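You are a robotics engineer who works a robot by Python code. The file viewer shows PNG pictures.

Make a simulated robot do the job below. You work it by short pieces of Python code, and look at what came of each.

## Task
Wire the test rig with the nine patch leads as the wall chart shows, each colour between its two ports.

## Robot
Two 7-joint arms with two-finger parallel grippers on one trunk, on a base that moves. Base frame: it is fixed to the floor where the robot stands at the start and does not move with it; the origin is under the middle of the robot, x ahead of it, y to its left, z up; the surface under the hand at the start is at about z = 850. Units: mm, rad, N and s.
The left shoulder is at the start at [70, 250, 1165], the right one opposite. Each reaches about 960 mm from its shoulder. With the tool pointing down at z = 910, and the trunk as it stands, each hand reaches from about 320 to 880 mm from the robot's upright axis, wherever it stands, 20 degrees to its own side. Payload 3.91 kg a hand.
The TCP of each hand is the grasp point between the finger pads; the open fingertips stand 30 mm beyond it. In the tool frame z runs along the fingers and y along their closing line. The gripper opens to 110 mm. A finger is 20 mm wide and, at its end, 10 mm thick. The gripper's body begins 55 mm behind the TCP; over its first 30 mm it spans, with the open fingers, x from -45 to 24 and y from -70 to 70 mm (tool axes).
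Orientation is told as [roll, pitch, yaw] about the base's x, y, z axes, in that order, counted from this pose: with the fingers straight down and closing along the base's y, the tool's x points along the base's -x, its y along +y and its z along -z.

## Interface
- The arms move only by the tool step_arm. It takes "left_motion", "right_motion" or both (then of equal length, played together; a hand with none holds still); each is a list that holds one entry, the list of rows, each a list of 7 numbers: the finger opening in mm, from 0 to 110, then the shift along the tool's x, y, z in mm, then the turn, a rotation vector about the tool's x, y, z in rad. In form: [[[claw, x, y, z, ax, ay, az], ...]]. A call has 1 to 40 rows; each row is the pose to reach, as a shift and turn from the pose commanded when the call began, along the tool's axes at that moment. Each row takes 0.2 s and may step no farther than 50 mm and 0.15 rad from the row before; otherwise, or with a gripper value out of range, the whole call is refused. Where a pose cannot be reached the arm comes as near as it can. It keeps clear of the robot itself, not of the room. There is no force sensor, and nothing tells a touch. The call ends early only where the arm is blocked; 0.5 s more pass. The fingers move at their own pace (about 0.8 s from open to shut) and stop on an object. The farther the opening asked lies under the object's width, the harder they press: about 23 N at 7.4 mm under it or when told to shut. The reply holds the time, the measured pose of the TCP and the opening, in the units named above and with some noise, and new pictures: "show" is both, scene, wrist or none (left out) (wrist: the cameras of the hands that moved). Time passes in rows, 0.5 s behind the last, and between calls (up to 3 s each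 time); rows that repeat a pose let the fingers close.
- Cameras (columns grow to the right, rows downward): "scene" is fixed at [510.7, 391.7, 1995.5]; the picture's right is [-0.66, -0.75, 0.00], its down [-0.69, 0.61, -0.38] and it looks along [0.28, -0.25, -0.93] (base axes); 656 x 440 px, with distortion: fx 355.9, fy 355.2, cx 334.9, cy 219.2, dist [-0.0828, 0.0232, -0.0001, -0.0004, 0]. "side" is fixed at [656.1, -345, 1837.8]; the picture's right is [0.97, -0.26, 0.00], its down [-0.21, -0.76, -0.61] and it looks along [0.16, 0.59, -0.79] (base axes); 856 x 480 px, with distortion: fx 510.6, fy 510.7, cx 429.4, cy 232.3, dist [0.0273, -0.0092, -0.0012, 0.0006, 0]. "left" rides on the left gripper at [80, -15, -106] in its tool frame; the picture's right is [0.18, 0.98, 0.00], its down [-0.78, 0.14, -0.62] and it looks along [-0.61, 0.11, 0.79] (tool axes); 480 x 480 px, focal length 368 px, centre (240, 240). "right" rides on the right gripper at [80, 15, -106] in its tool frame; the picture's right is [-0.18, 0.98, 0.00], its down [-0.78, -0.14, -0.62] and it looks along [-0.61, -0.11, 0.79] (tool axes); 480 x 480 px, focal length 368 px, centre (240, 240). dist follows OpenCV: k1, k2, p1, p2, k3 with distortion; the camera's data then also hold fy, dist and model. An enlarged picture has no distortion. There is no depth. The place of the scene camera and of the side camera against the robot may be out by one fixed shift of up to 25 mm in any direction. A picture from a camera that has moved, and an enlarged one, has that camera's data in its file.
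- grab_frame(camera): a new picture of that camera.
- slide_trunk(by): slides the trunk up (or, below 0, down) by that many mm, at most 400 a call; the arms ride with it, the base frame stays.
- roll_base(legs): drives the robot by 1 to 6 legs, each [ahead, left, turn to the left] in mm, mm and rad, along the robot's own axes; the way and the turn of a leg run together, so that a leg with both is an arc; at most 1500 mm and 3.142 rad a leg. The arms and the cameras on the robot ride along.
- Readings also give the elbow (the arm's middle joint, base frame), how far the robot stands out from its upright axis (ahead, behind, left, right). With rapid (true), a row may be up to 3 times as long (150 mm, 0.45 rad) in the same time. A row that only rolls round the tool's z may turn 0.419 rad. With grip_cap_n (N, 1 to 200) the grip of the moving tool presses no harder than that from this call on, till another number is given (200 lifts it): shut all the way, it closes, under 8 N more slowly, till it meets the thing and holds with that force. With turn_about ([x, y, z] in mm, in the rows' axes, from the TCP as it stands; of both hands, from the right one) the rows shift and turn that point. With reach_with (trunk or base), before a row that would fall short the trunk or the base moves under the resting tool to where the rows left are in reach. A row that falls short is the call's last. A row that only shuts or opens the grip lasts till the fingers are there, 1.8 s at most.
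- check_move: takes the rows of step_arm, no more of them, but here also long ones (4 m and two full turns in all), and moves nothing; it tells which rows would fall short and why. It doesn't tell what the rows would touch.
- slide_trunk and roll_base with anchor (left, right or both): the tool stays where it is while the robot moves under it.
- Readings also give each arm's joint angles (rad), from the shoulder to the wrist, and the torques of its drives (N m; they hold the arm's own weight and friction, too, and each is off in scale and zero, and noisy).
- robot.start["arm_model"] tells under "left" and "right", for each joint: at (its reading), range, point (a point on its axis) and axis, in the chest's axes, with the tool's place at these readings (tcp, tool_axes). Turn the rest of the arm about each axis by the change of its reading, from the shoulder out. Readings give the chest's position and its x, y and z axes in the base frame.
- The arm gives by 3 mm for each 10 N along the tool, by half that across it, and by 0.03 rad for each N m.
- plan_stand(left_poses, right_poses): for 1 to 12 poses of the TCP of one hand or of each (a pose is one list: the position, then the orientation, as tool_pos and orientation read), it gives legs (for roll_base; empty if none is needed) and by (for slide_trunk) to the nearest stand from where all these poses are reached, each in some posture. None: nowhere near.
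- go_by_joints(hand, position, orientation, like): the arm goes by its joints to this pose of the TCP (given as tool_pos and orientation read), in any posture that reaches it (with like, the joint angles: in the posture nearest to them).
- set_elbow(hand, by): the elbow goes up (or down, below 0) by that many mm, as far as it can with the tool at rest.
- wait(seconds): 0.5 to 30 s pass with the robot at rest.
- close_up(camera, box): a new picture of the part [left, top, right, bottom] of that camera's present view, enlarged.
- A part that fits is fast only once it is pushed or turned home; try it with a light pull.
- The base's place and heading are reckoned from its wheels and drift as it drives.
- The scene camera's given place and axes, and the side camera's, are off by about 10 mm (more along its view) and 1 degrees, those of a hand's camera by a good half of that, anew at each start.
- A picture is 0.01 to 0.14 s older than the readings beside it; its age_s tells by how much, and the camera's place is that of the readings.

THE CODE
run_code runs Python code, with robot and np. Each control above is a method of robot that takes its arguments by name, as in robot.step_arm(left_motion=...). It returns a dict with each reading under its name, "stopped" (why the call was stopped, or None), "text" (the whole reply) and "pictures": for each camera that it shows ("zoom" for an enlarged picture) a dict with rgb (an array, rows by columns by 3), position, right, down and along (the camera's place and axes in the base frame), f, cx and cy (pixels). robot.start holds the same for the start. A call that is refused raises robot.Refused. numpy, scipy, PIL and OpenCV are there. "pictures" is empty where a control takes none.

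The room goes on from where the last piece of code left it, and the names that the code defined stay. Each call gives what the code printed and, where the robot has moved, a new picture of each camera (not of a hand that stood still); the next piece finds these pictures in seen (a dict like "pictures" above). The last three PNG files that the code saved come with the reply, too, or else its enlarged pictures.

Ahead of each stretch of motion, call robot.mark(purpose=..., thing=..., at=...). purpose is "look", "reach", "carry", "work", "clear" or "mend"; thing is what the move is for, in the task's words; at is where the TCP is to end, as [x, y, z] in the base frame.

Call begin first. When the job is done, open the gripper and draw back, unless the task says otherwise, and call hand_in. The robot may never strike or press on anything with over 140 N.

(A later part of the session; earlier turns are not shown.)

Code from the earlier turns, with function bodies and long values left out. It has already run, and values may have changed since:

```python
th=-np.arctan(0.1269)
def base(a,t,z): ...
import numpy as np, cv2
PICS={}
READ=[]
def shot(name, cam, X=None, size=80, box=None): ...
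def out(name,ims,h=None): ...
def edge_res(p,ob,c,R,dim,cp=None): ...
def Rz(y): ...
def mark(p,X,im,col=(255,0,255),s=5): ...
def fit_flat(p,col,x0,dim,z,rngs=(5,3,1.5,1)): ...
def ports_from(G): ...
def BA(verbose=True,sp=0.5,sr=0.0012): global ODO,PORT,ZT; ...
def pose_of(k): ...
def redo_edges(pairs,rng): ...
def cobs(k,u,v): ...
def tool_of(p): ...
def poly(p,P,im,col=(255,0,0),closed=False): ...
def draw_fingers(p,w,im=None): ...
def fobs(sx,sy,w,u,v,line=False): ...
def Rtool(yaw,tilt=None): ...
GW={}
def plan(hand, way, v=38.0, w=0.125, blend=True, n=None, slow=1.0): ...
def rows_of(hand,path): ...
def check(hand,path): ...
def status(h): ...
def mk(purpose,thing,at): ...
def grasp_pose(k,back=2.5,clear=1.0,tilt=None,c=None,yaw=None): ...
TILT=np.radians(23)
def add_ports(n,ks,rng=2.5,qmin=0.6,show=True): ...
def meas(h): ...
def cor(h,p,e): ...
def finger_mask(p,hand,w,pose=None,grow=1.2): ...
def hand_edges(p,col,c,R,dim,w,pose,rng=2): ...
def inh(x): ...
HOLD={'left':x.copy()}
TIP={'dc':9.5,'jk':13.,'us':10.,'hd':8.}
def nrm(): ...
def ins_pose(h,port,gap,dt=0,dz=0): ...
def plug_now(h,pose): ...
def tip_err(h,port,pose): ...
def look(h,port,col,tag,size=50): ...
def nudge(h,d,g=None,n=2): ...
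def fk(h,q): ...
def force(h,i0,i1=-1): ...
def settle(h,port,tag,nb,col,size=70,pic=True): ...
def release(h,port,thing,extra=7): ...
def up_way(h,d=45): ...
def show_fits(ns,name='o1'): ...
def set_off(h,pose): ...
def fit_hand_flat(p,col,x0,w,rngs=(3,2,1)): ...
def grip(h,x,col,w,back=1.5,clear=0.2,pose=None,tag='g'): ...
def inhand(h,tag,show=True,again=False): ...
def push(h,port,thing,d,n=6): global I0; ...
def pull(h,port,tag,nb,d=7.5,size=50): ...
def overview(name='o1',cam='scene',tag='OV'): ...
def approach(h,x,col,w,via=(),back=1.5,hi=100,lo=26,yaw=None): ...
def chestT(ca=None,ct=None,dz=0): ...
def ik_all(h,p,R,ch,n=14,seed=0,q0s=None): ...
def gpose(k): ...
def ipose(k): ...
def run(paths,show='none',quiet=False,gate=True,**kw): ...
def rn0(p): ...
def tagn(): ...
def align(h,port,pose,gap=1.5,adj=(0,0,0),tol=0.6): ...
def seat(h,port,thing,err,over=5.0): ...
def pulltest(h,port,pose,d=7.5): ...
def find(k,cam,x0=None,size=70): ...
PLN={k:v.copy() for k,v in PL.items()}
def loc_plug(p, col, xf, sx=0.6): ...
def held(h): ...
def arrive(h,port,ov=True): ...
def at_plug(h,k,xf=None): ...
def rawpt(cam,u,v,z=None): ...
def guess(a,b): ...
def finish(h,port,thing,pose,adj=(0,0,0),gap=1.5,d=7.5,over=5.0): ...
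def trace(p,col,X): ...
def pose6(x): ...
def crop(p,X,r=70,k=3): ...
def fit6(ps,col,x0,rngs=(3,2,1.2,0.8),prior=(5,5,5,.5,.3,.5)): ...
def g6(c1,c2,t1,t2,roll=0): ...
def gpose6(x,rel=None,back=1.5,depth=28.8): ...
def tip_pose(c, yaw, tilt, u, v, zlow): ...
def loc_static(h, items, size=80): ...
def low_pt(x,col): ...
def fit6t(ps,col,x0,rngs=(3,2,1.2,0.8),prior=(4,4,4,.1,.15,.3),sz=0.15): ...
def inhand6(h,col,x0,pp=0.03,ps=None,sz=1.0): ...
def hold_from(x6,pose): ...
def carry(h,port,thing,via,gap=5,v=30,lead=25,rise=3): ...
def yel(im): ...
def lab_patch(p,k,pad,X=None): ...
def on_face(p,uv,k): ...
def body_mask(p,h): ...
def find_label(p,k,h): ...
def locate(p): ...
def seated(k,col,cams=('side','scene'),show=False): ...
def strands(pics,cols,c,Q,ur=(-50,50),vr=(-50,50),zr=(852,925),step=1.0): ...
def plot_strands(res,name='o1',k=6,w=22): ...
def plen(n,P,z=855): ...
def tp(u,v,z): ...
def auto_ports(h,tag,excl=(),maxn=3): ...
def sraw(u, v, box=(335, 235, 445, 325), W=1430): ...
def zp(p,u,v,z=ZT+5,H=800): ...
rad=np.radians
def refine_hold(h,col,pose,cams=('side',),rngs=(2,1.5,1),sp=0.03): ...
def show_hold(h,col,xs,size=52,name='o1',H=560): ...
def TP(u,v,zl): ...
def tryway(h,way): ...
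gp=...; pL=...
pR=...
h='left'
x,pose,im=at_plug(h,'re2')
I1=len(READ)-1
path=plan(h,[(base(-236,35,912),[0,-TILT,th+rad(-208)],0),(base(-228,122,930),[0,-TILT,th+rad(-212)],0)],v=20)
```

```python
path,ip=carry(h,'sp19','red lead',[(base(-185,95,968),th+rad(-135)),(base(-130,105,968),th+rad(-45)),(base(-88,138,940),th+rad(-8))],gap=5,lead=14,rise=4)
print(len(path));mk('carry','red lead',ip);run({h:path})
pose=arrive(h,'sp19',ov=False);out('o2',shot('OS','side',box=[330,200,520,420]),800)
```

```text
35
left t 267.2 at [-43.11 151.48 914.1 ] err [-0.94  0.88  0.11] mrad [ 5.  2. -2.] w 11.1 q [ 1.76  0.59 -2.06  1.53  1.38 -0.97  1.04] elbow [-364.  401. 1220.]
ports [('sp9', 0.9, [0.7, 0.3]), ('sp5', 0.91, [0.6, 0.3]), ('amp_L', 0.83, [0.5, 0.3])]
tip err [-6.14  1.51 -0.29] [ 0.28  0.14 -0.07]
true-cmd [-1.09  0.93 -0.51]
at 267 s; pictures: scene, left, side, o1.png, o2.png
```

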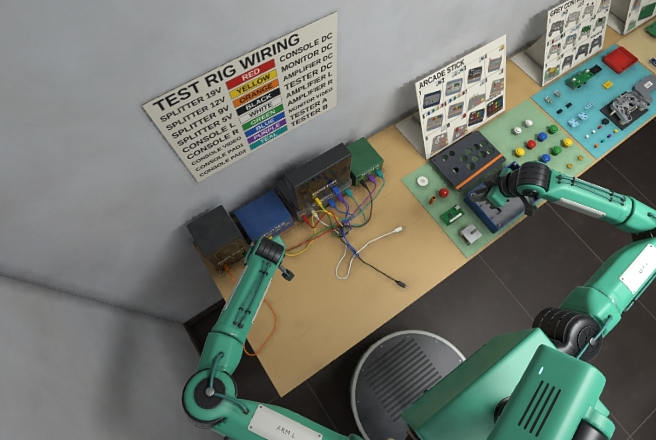

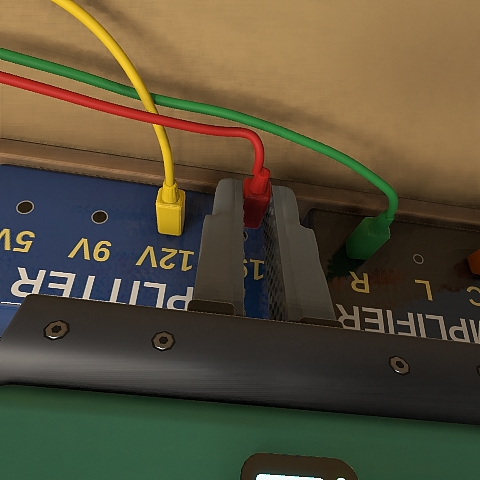

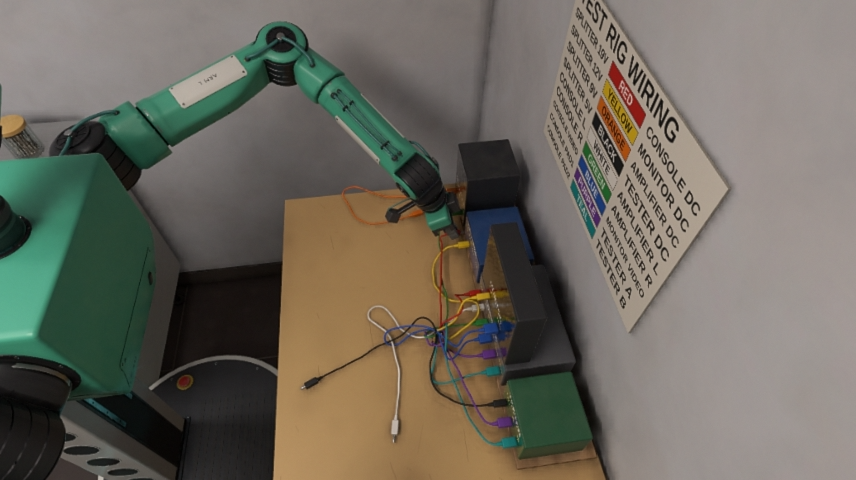

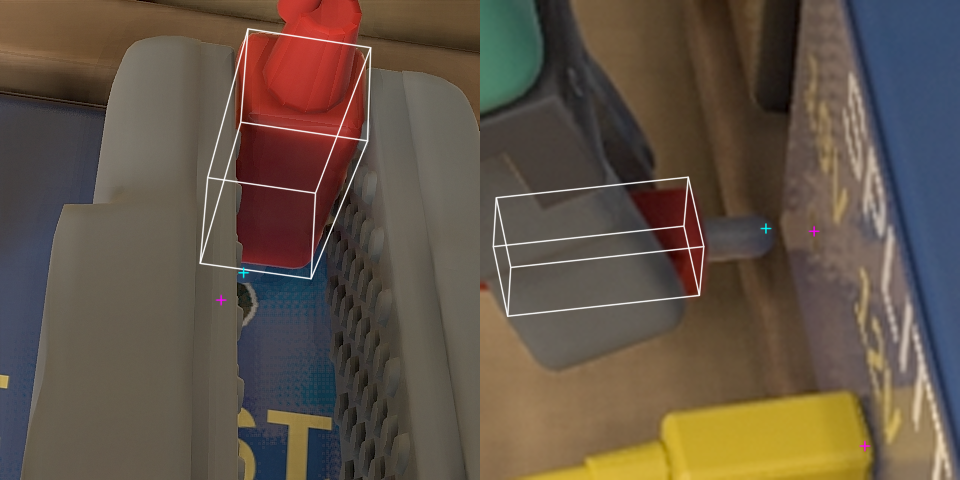

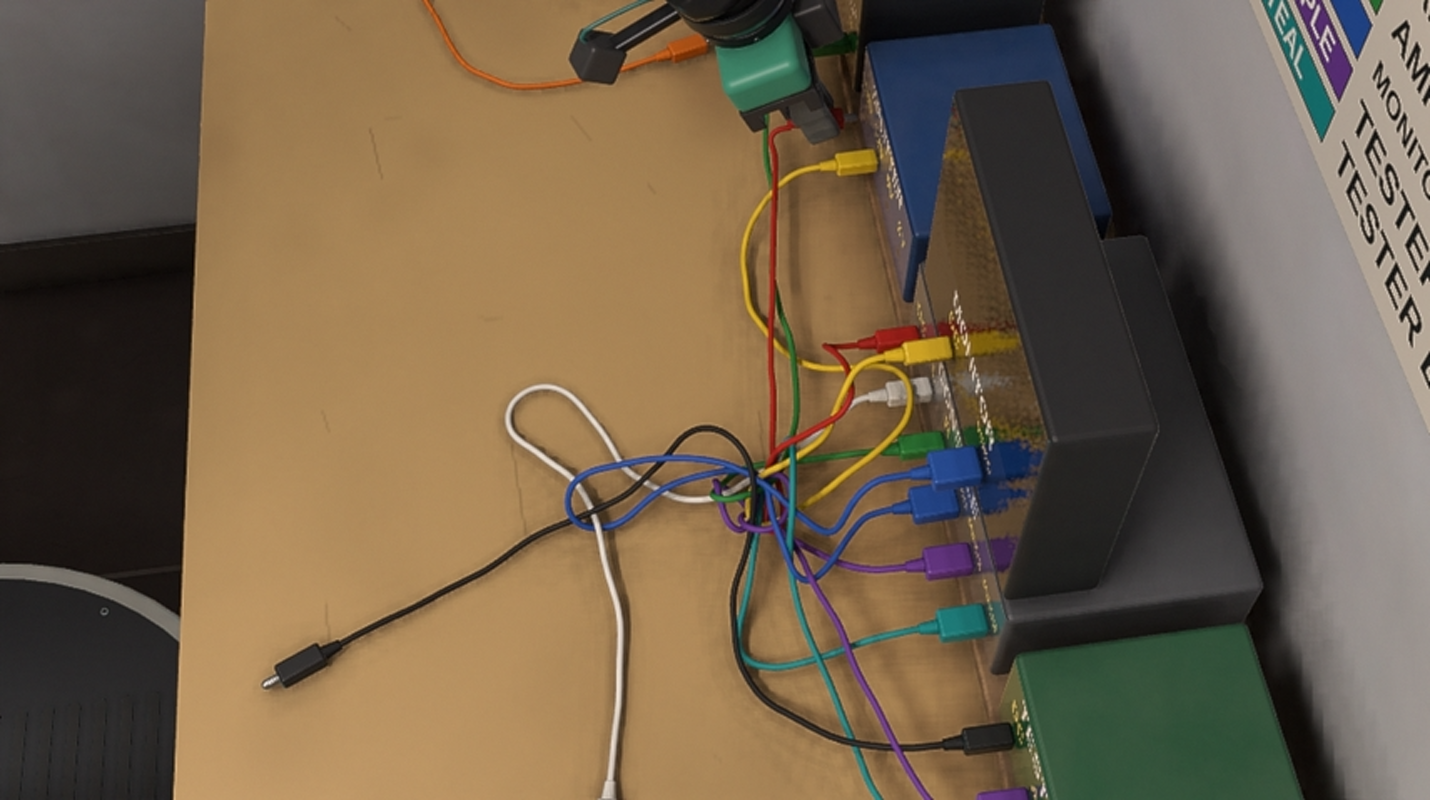

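```python
xh,ims=refine_hold(h,'re',pose,sp=0.02)
c1,R1=plug_now(h,pose);ph=shot(tagn(),h,c1+R1[:,0]*8,50);im=np.clip(255*(ph['rgb']/255.)**0.5,0,255).astype(np.uint8)
old=HOLD[h].copy();HOLD[h]=xh;print(tip_err(h,'sp19',pose));c2,R2=plug_now(h,pose);mark(ph,c2+R2[:,0]*22,im);HOLD[h]=old
out('o1',ims+[im],600)
```

```text
hold [-0.71 28.59] -0.3 0.05 6 [14]
(array([-5.26,  1.57, -1.2 ]), array([ 0.28, -0.18, -0.07]))
at 267 s; pictures: o1.png
```

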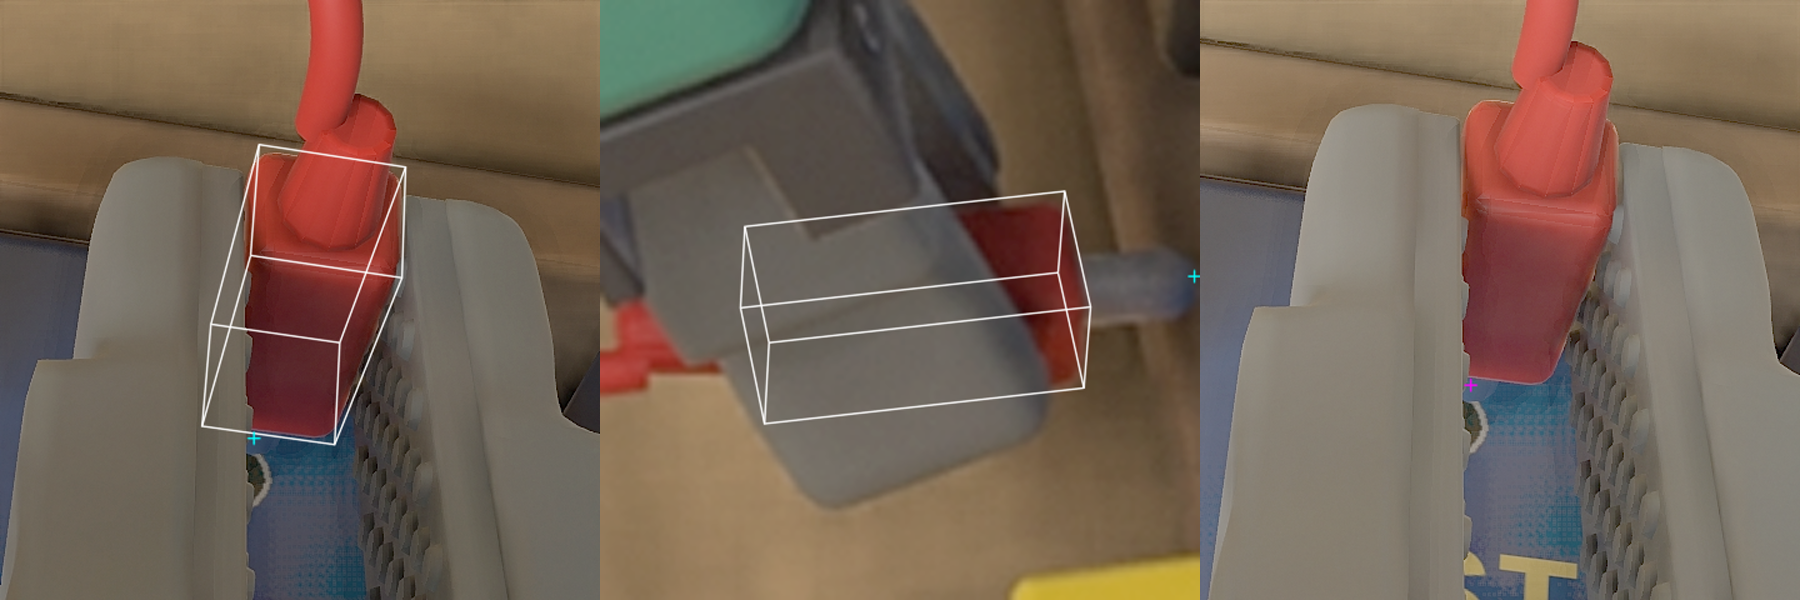

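```python
HOLD[h]=np.array([-0.6,28.2,0,0]);adj=np.array([0,0.5,0])
pose,err,ok=align(h,'sp19',pose,gap=1.8,adj=adj-np.array([0,0.3,0]));pose=look(h,'sp19',None,tagn())
```

```text
ports [('sp9', 0.9, [0.5, -0.4]), ('sp5', 0.91, [0.5, -0.4]), ('amp_L', 0.82, [-0.3, -0.3])]
at mouth [-2.19  0.01  0.23]
tip err [-2.19 -0.19  0.23] [ 0.33  0.11 -0.11]
at 268 s; pictures: scene, left, side, o1.png
```

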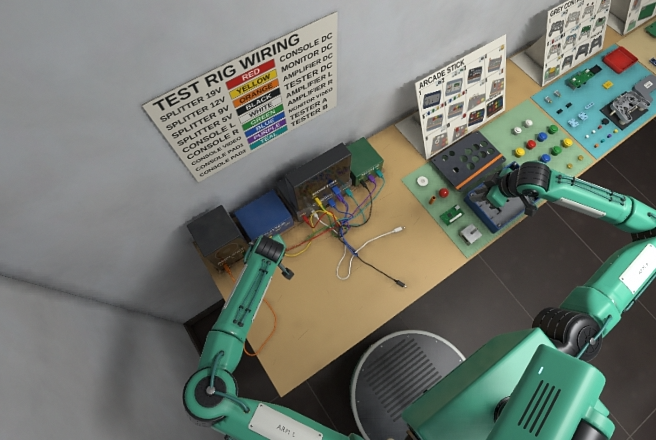

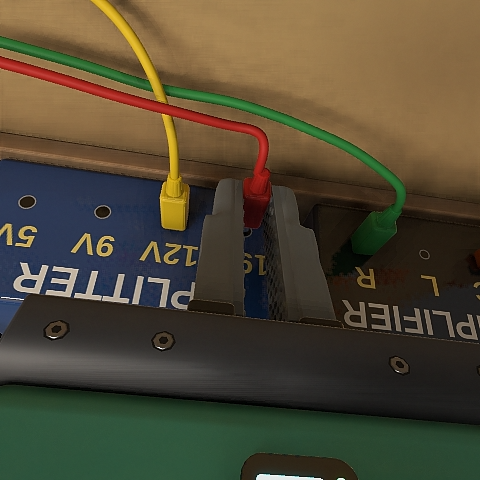

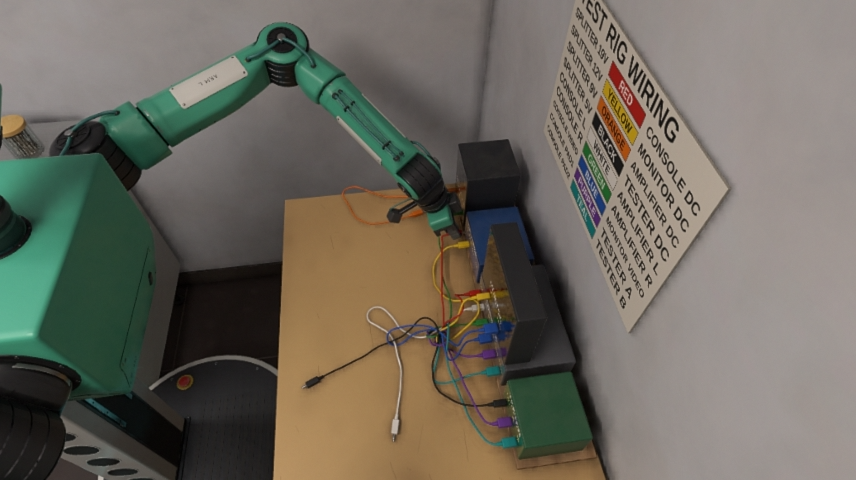

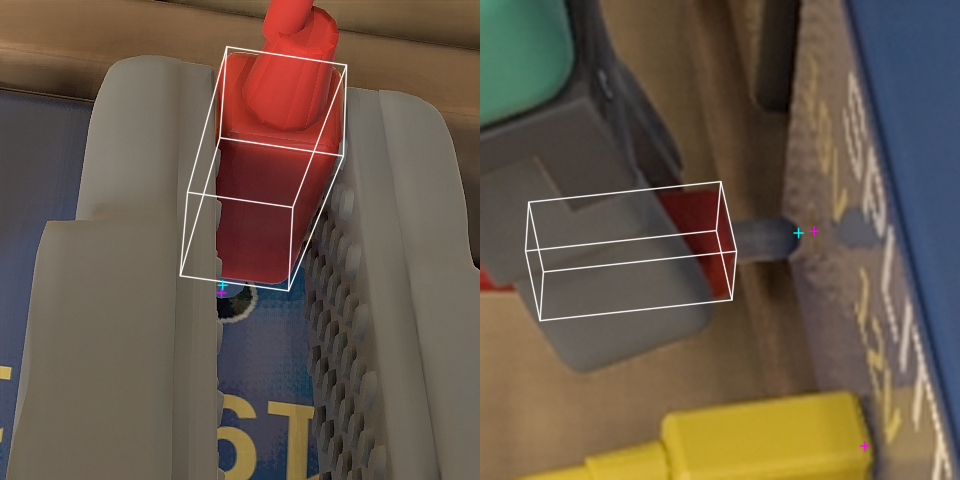

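```python
pose=seat(h,'sp19','red lead',np.array([-2.2,0.15,0.1]))
if tip_err(h,'sp19',pose)[0][0]>TIP['dc']-1.2: print(pulltest(h,'sp19',pose,8))
out('o2',shot('OV','scene',box=[265,185,425,305]),800);out('o3',shot('OS','side',box=[400,280,520,400]),900)
```

```text
left t 269.2 at [-28.83 150.16 915.  ] err [-7.08  1.36  0.11] mrad [ 8. 16.  2.] w 11.1 q [ 1.74  0.56 -2.04  1.45  1.43 -0.98  0.98] elbow [-357.  388. 1212.]
force [16.59 -0.73  3.56]
ports [('sp9', 0.9, [0.5, 0.1]), ('sp5', 0.91, [0.5, 0.1]), ('amp_L', 0.83, [0.3, 0.0])]
tip err [ 9.53  0.31 -0.05] [0.42 0.94 0.07]
true-cmd [-6.09  1.42  0.01]
ports [('sp9', 0.9, [-0.1, -0.3]), ('sp5', 0.91, [-0.2, -0.2]), ('amp_L', 0.84, [-0.1, -0.3])]
pull force [-0.12 -2.09  1.68] depth 9.5 -> 9.5 true-cmd [ 1.59  1.47 -0.34]
True
at 270 s; pictures: scene, left, side, o1.png, o2.png, o3.png
```

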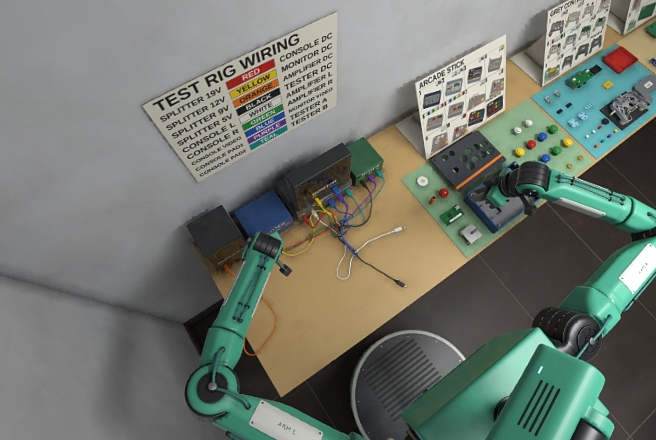

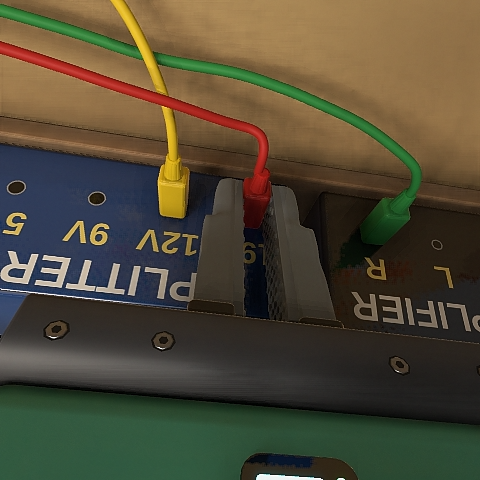

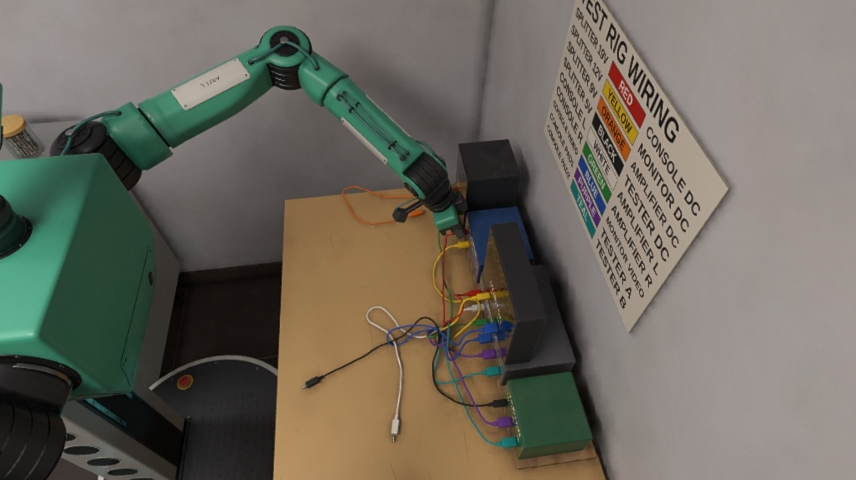

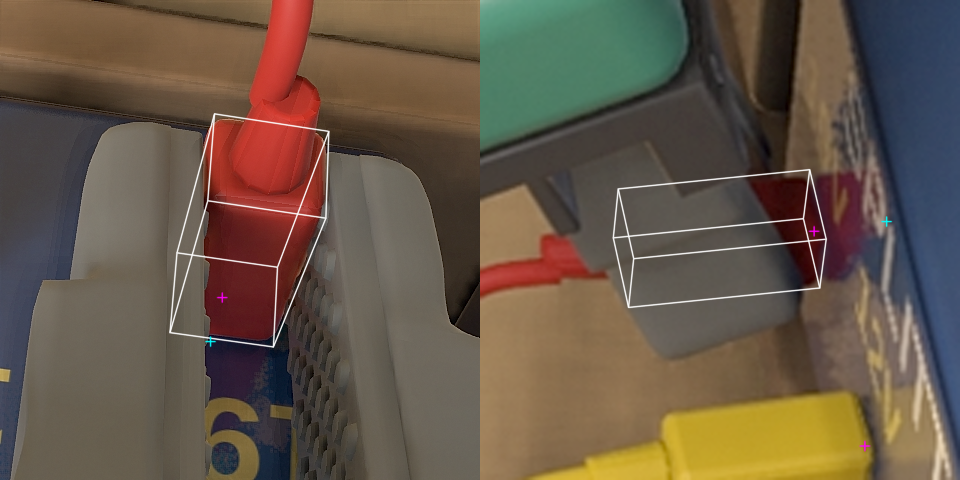

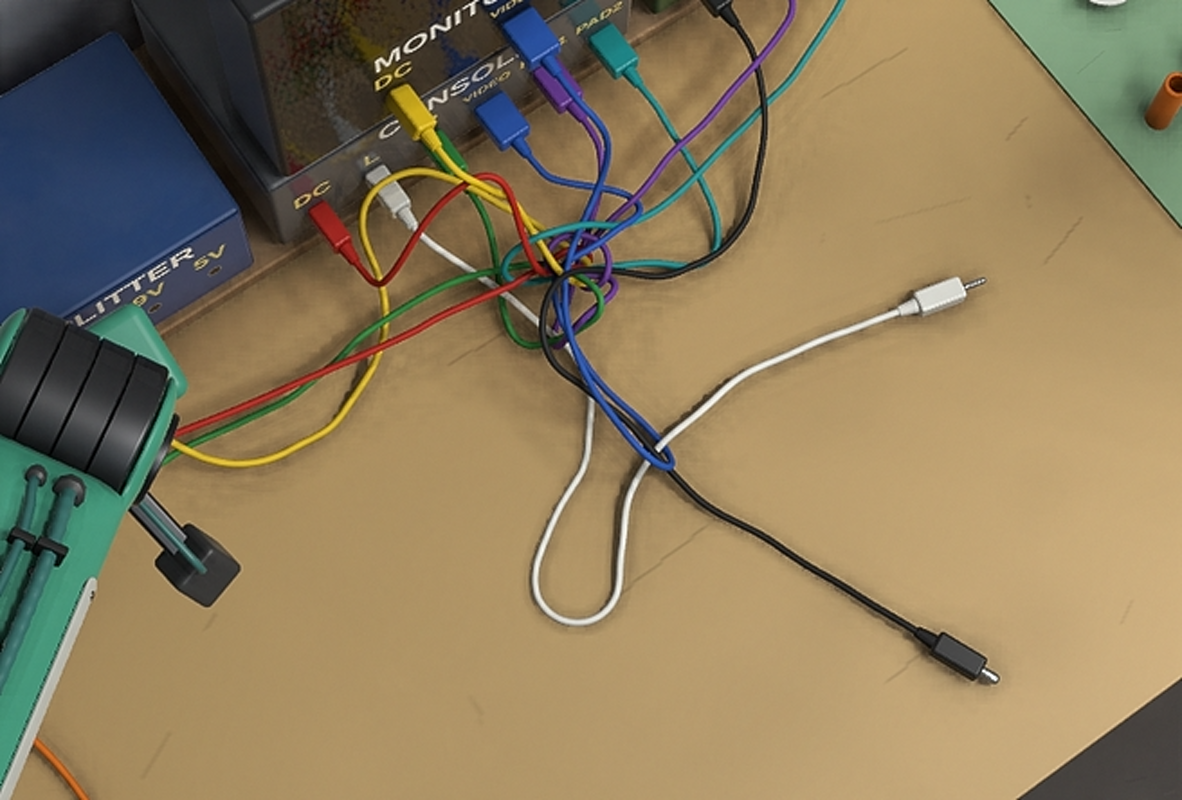

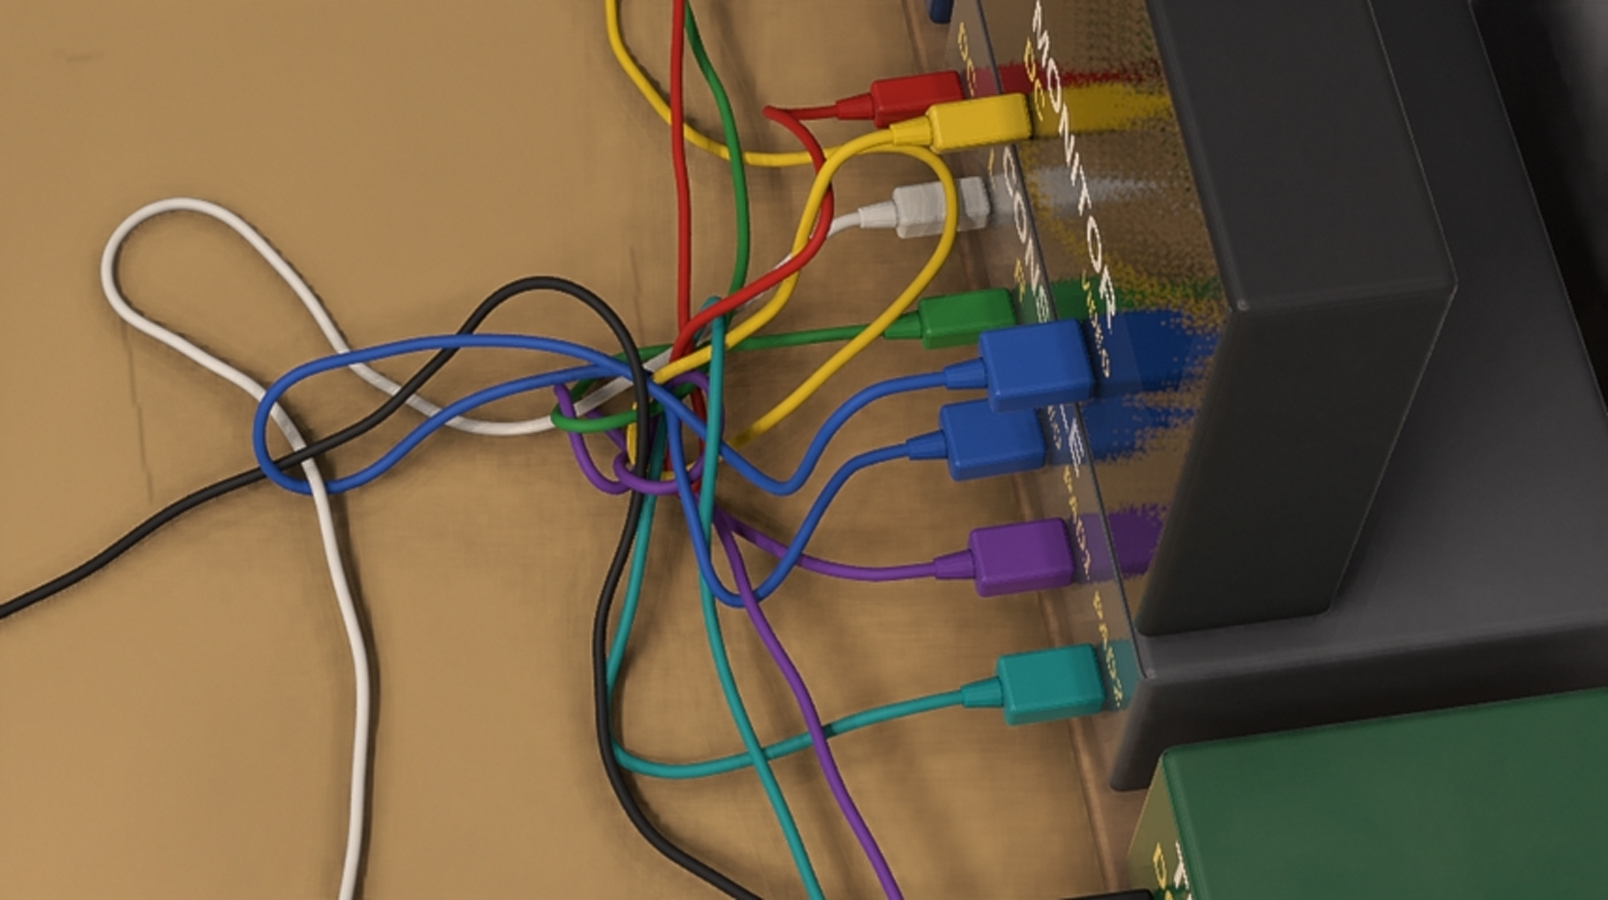

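```python
print(pulltest(h,'sp19',auto_ports(h,tagn(),excl=['sp19']),2.2))
b=PICS['OV'];g_=guess(zp(b,940,295),zp(b,975,284));PLN['wh2']=g_
x,im=find('wh2','side');x,im2=find('wh2','scene');out('o1',[im,im2],480)
yw=PLN['wh2'][2]%(2*np.pi)-2*np.pi
GW0=GW[h];GW[h]=20
path,gp=approach(h,PLN['wh2'],'wh',22,via=[up_way(h,50),(base(-150,70,1030),[0,-TILT,th+rad(-25)],22),(base(-205,-120,1020),[0,-TILT,th+rad(-75)],22)],hi=85,yaw=yw)
GW[h]=GW0
print(len(path));print(robot.check_move(left_motion=[rows_of(h,path)])['text'][:600])
```

```text
ports [('sp9', 0.9, [0.1, -0.0]), ('sp5', 0.91, [-0.0, 0.0]), ('amp_L', 0.84, [-0.0, -0.0])]
ports [('sp9', 0.9, [1.0, -0.3]), ('amp_L', 0.83, [0.8, -0.3])]
pull force [-7.63 -1.15  4.31] depth 9.5 -> 9.4 true-cmd [ 3.55  1.49 -0.45]
True
wh [-211.68 -258.1   856.54] yaw -103.5 moved [-0.31  1.04] n 51 res 0.64
wh [-211.92 -258.59  856.54] yaw -102.6 moved [-0.3  -0.46] n 48 res 0.73
22
every row is in reach
at 270 s; pictures: scene, side, o1.png
```

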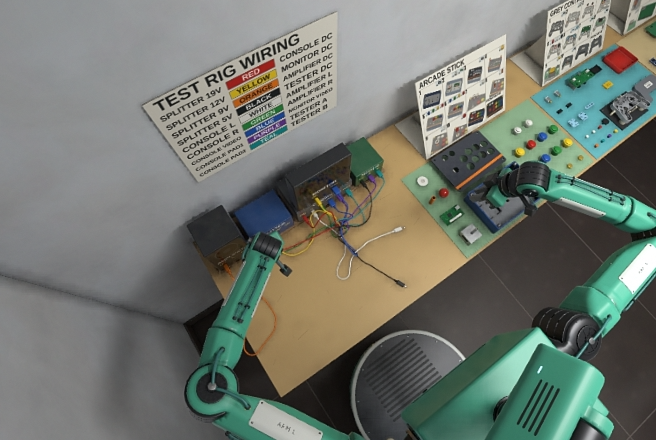

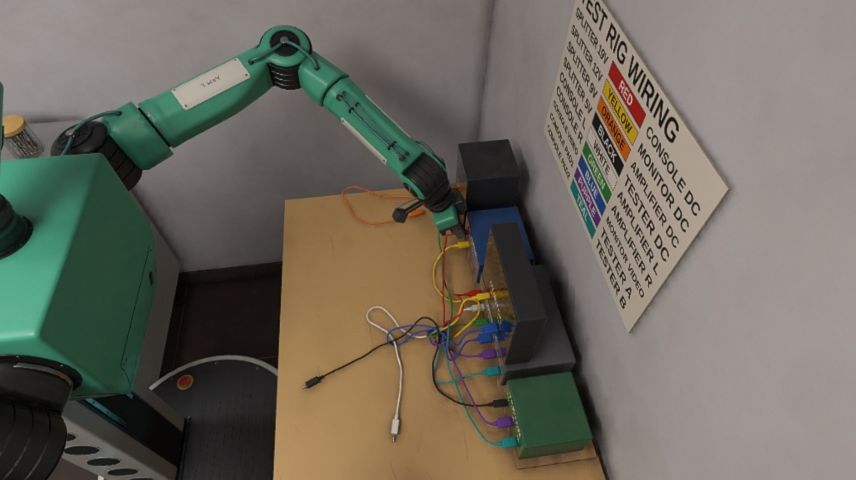

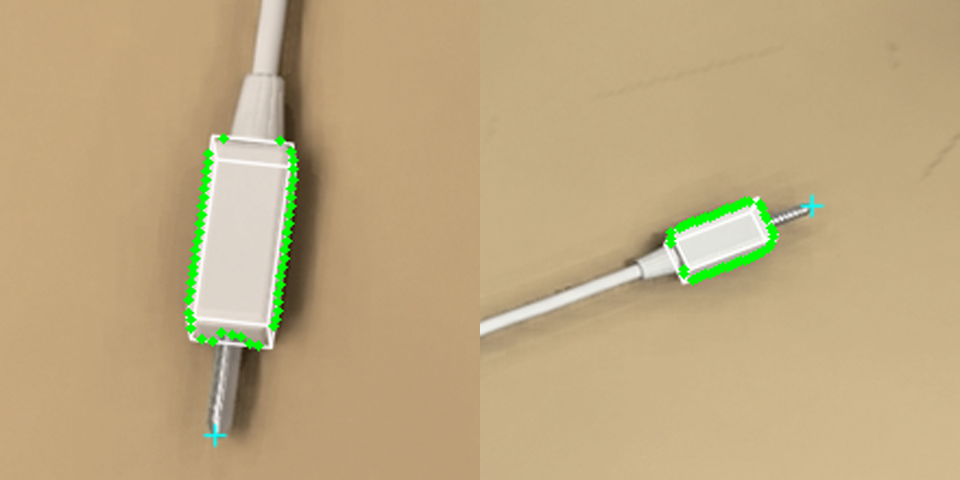

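```python
release(h,'sp19','red lead',9)
path,gp=approach(h,PLN['wh2'],'wh',22,via=[up_way(h,50),(base(-150,70,1030),[0,-TILT,th+rad(-25)],22),(base(-205,-120,1020),[0,-TILT,th+rad(-75)],22)],hi=85,yaw=yw)
mk('reach','white lead',gp);run({h:path})
x,pose,im=at_plug(h,'wh2');out('o1',[im],560);out('o2',shot('OV','scene',box=[225,185,345,285]),700)
```

```text
left t 276.3 at [-207.9  -236.35  907.8 ] err [-0.99 -0.14  0.78] mrad [-3.  0. -1.] w 21.8 q [ 1.56  0.04 -1.77  1.39  1.8  -1.01 -0.53] elbow [-299.  187. 1158.]
wh [-210.99 -257.05  856.54] yaw -103.7 moved [1.12 1.41] n 43 res 0.64
plug [-211.5  -258.23  856.54] -103.2 rn [-0.72 -0.6   0.94] true-cmd [-1.05 -0.06  0.58]
at 276 s; pictures: scene, left, side, o1.png, o2.png
```

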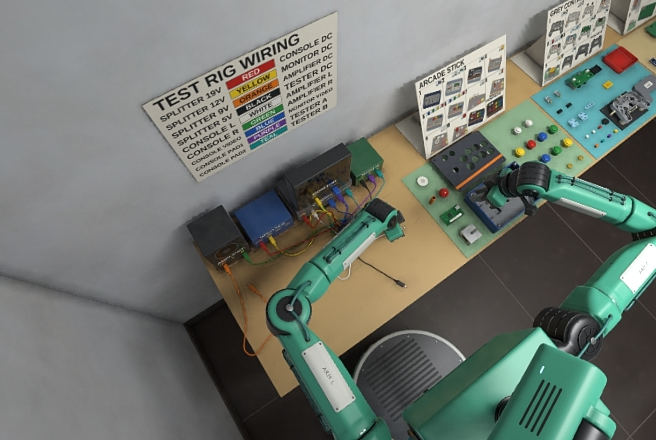

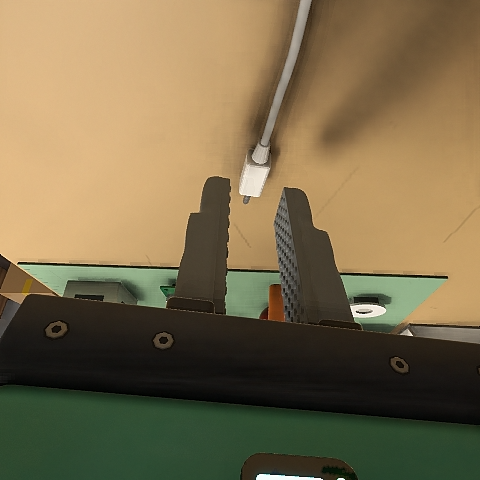

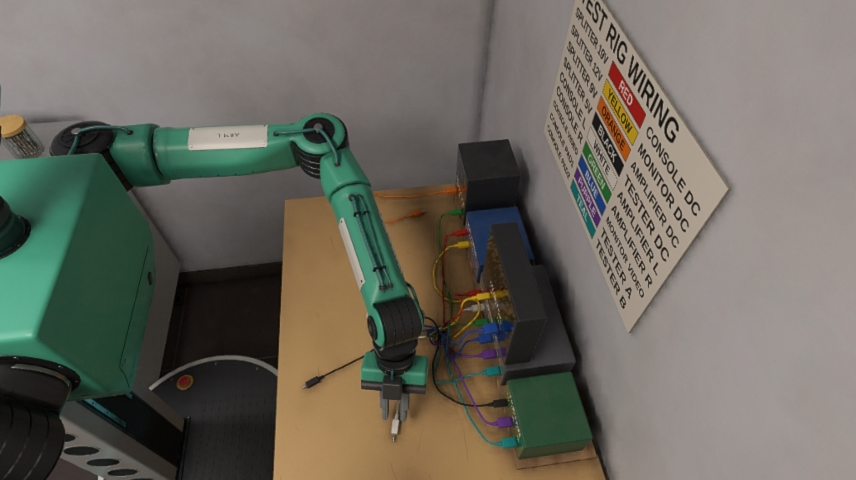

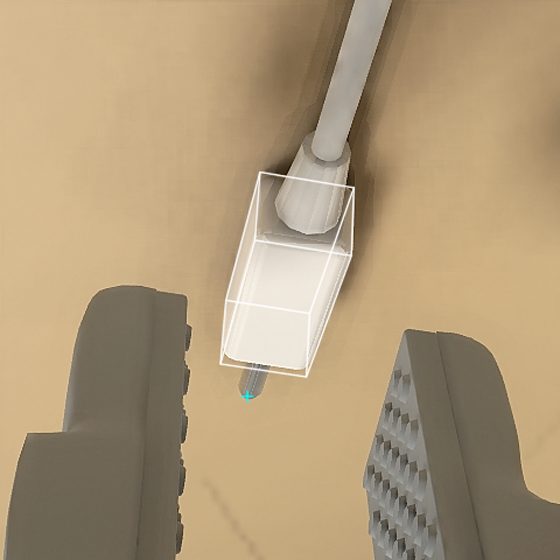

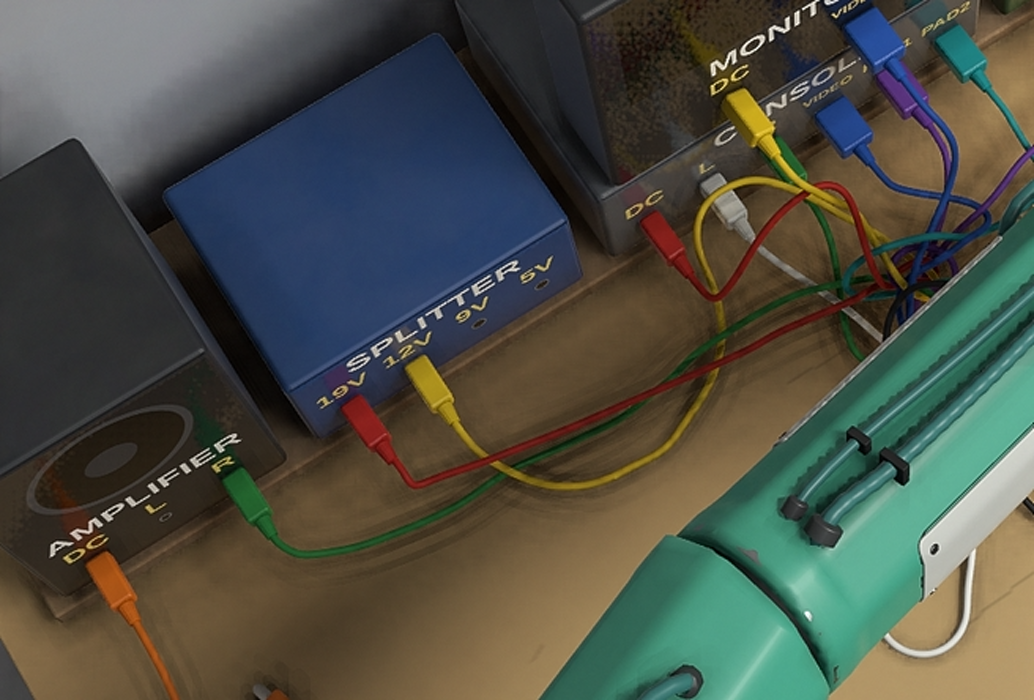

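```python
grip(h,x,'wh',22,pose=pose,clear=-0.4,back=2.2)
r_=held(h);pose=tool_of(PICS['m_left']);print(HOLD[h])
xh,ims=refine_hold(h,'wh',pose,cams=('side',),sp=0.015);out('o2',ims,500);show_hold(h,'wh',[HOLD[h]])
```

```text
left t 277.9 at [-207.65 -244.69  882.2 ] err [-0.21  0.61  0.29] mrad [-2. -0.  1.] w 11.0 q [ 1.52  0.01 -1.78  1.34  1.77 -0.99 -0.55] elbow [-297.  175. 1141.]
ports []
hand-target [ 1.3   0.1  -0.73] cl [-2.7  -1.23 28.53]
hold [-0.99 27.62 -0.   -0.  ] 7 0.98
[-0.99 27.62 -0.   -0.  ]
hold [-2.09 29.28] -1.1 -1.78 10 [40]
at 278 s; pictures: scene, left, side, o2.png, o1.png
```

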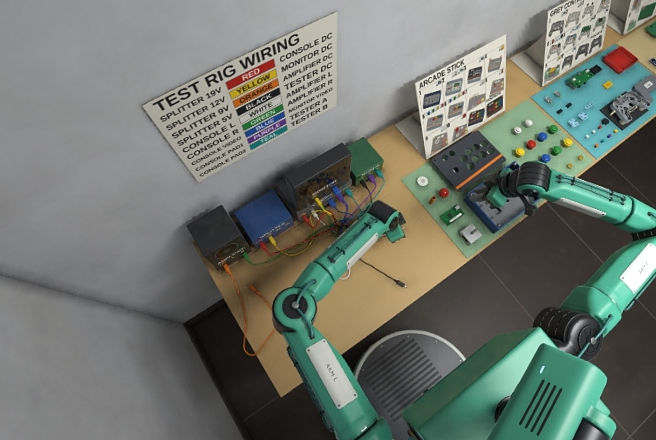

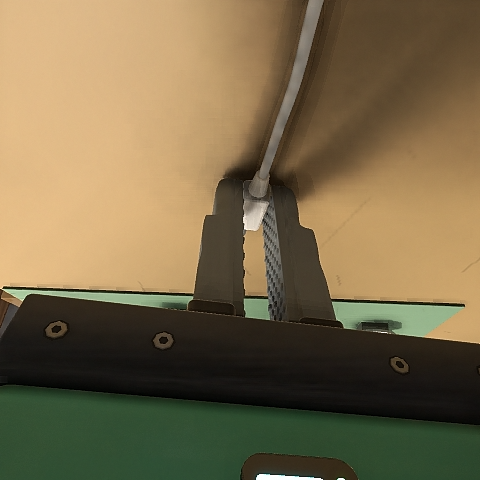

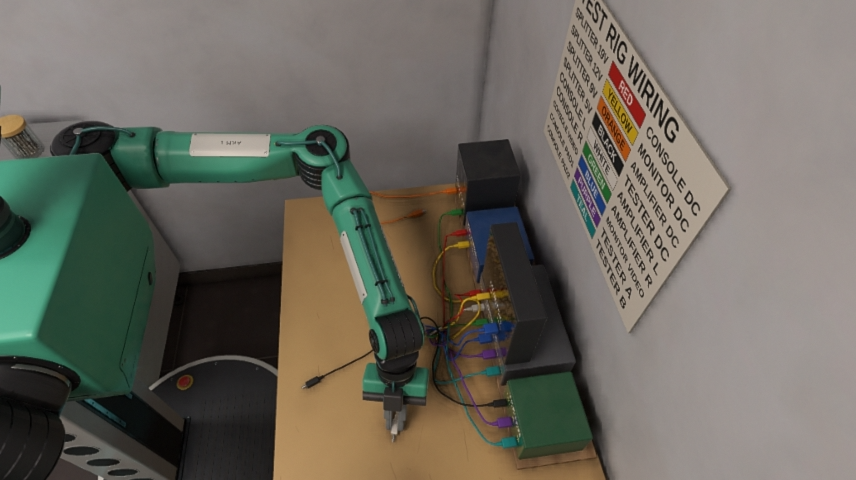

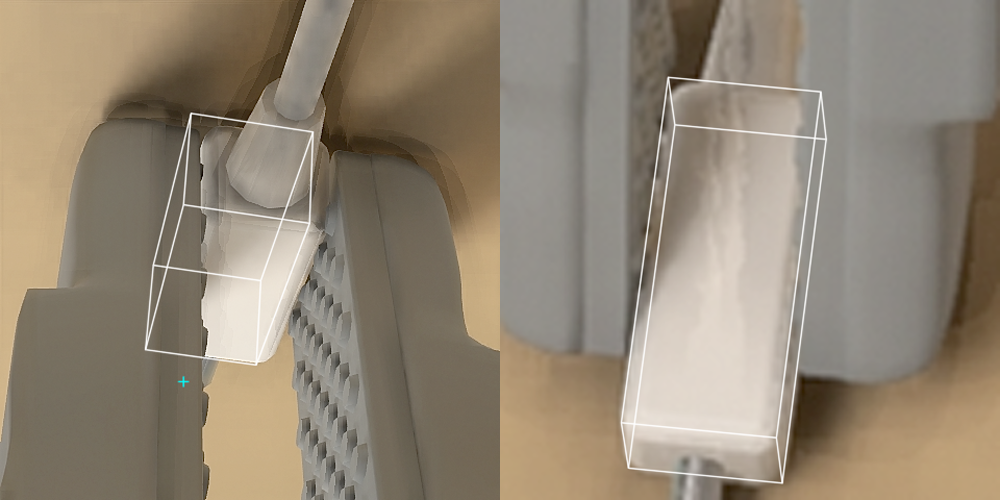

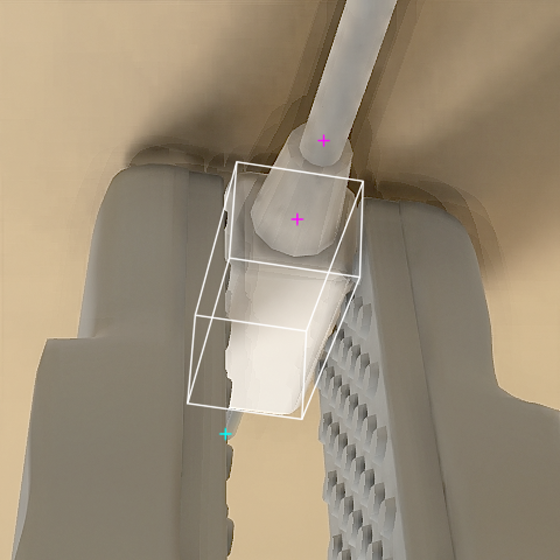

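```python
HOLD[h]=np.array([-1.5,28.2,0,0])
way=[(base(-203,-225,940),[0,-TILT,th+rad(-98)],0),(base(-192,-115,990),[0,-TILT,th+rad(-65)],0),(base(-180,25,985),[0,-TILT,th+rad(-25)],0),(base(-150,165,955),[0,-TILT,th+rad(0)],0)]
path=plan(h,way,v=24);print(len(path))
mk('carry','white lead',way[-1][0]);run({h:path})
out('o2',shot('OS','side',box=[300,200,520,420]),900);out('o1',shot('OV','scene',box=[245,185,425,315]),800)
```

```text
23
left t 282.9 at [-151.31  165.27  955.4 ] err [-1.31  0.27  0.4 ] mrad [-2.  3. -5.] w 11.0 q [ 1.92  0.78 -2.1   1.93  1.31 -1.05  1.22] elbow [-419.  463. 1253.]
at 283 s; pictures: scene, left, side, o2.png, o1.png
```

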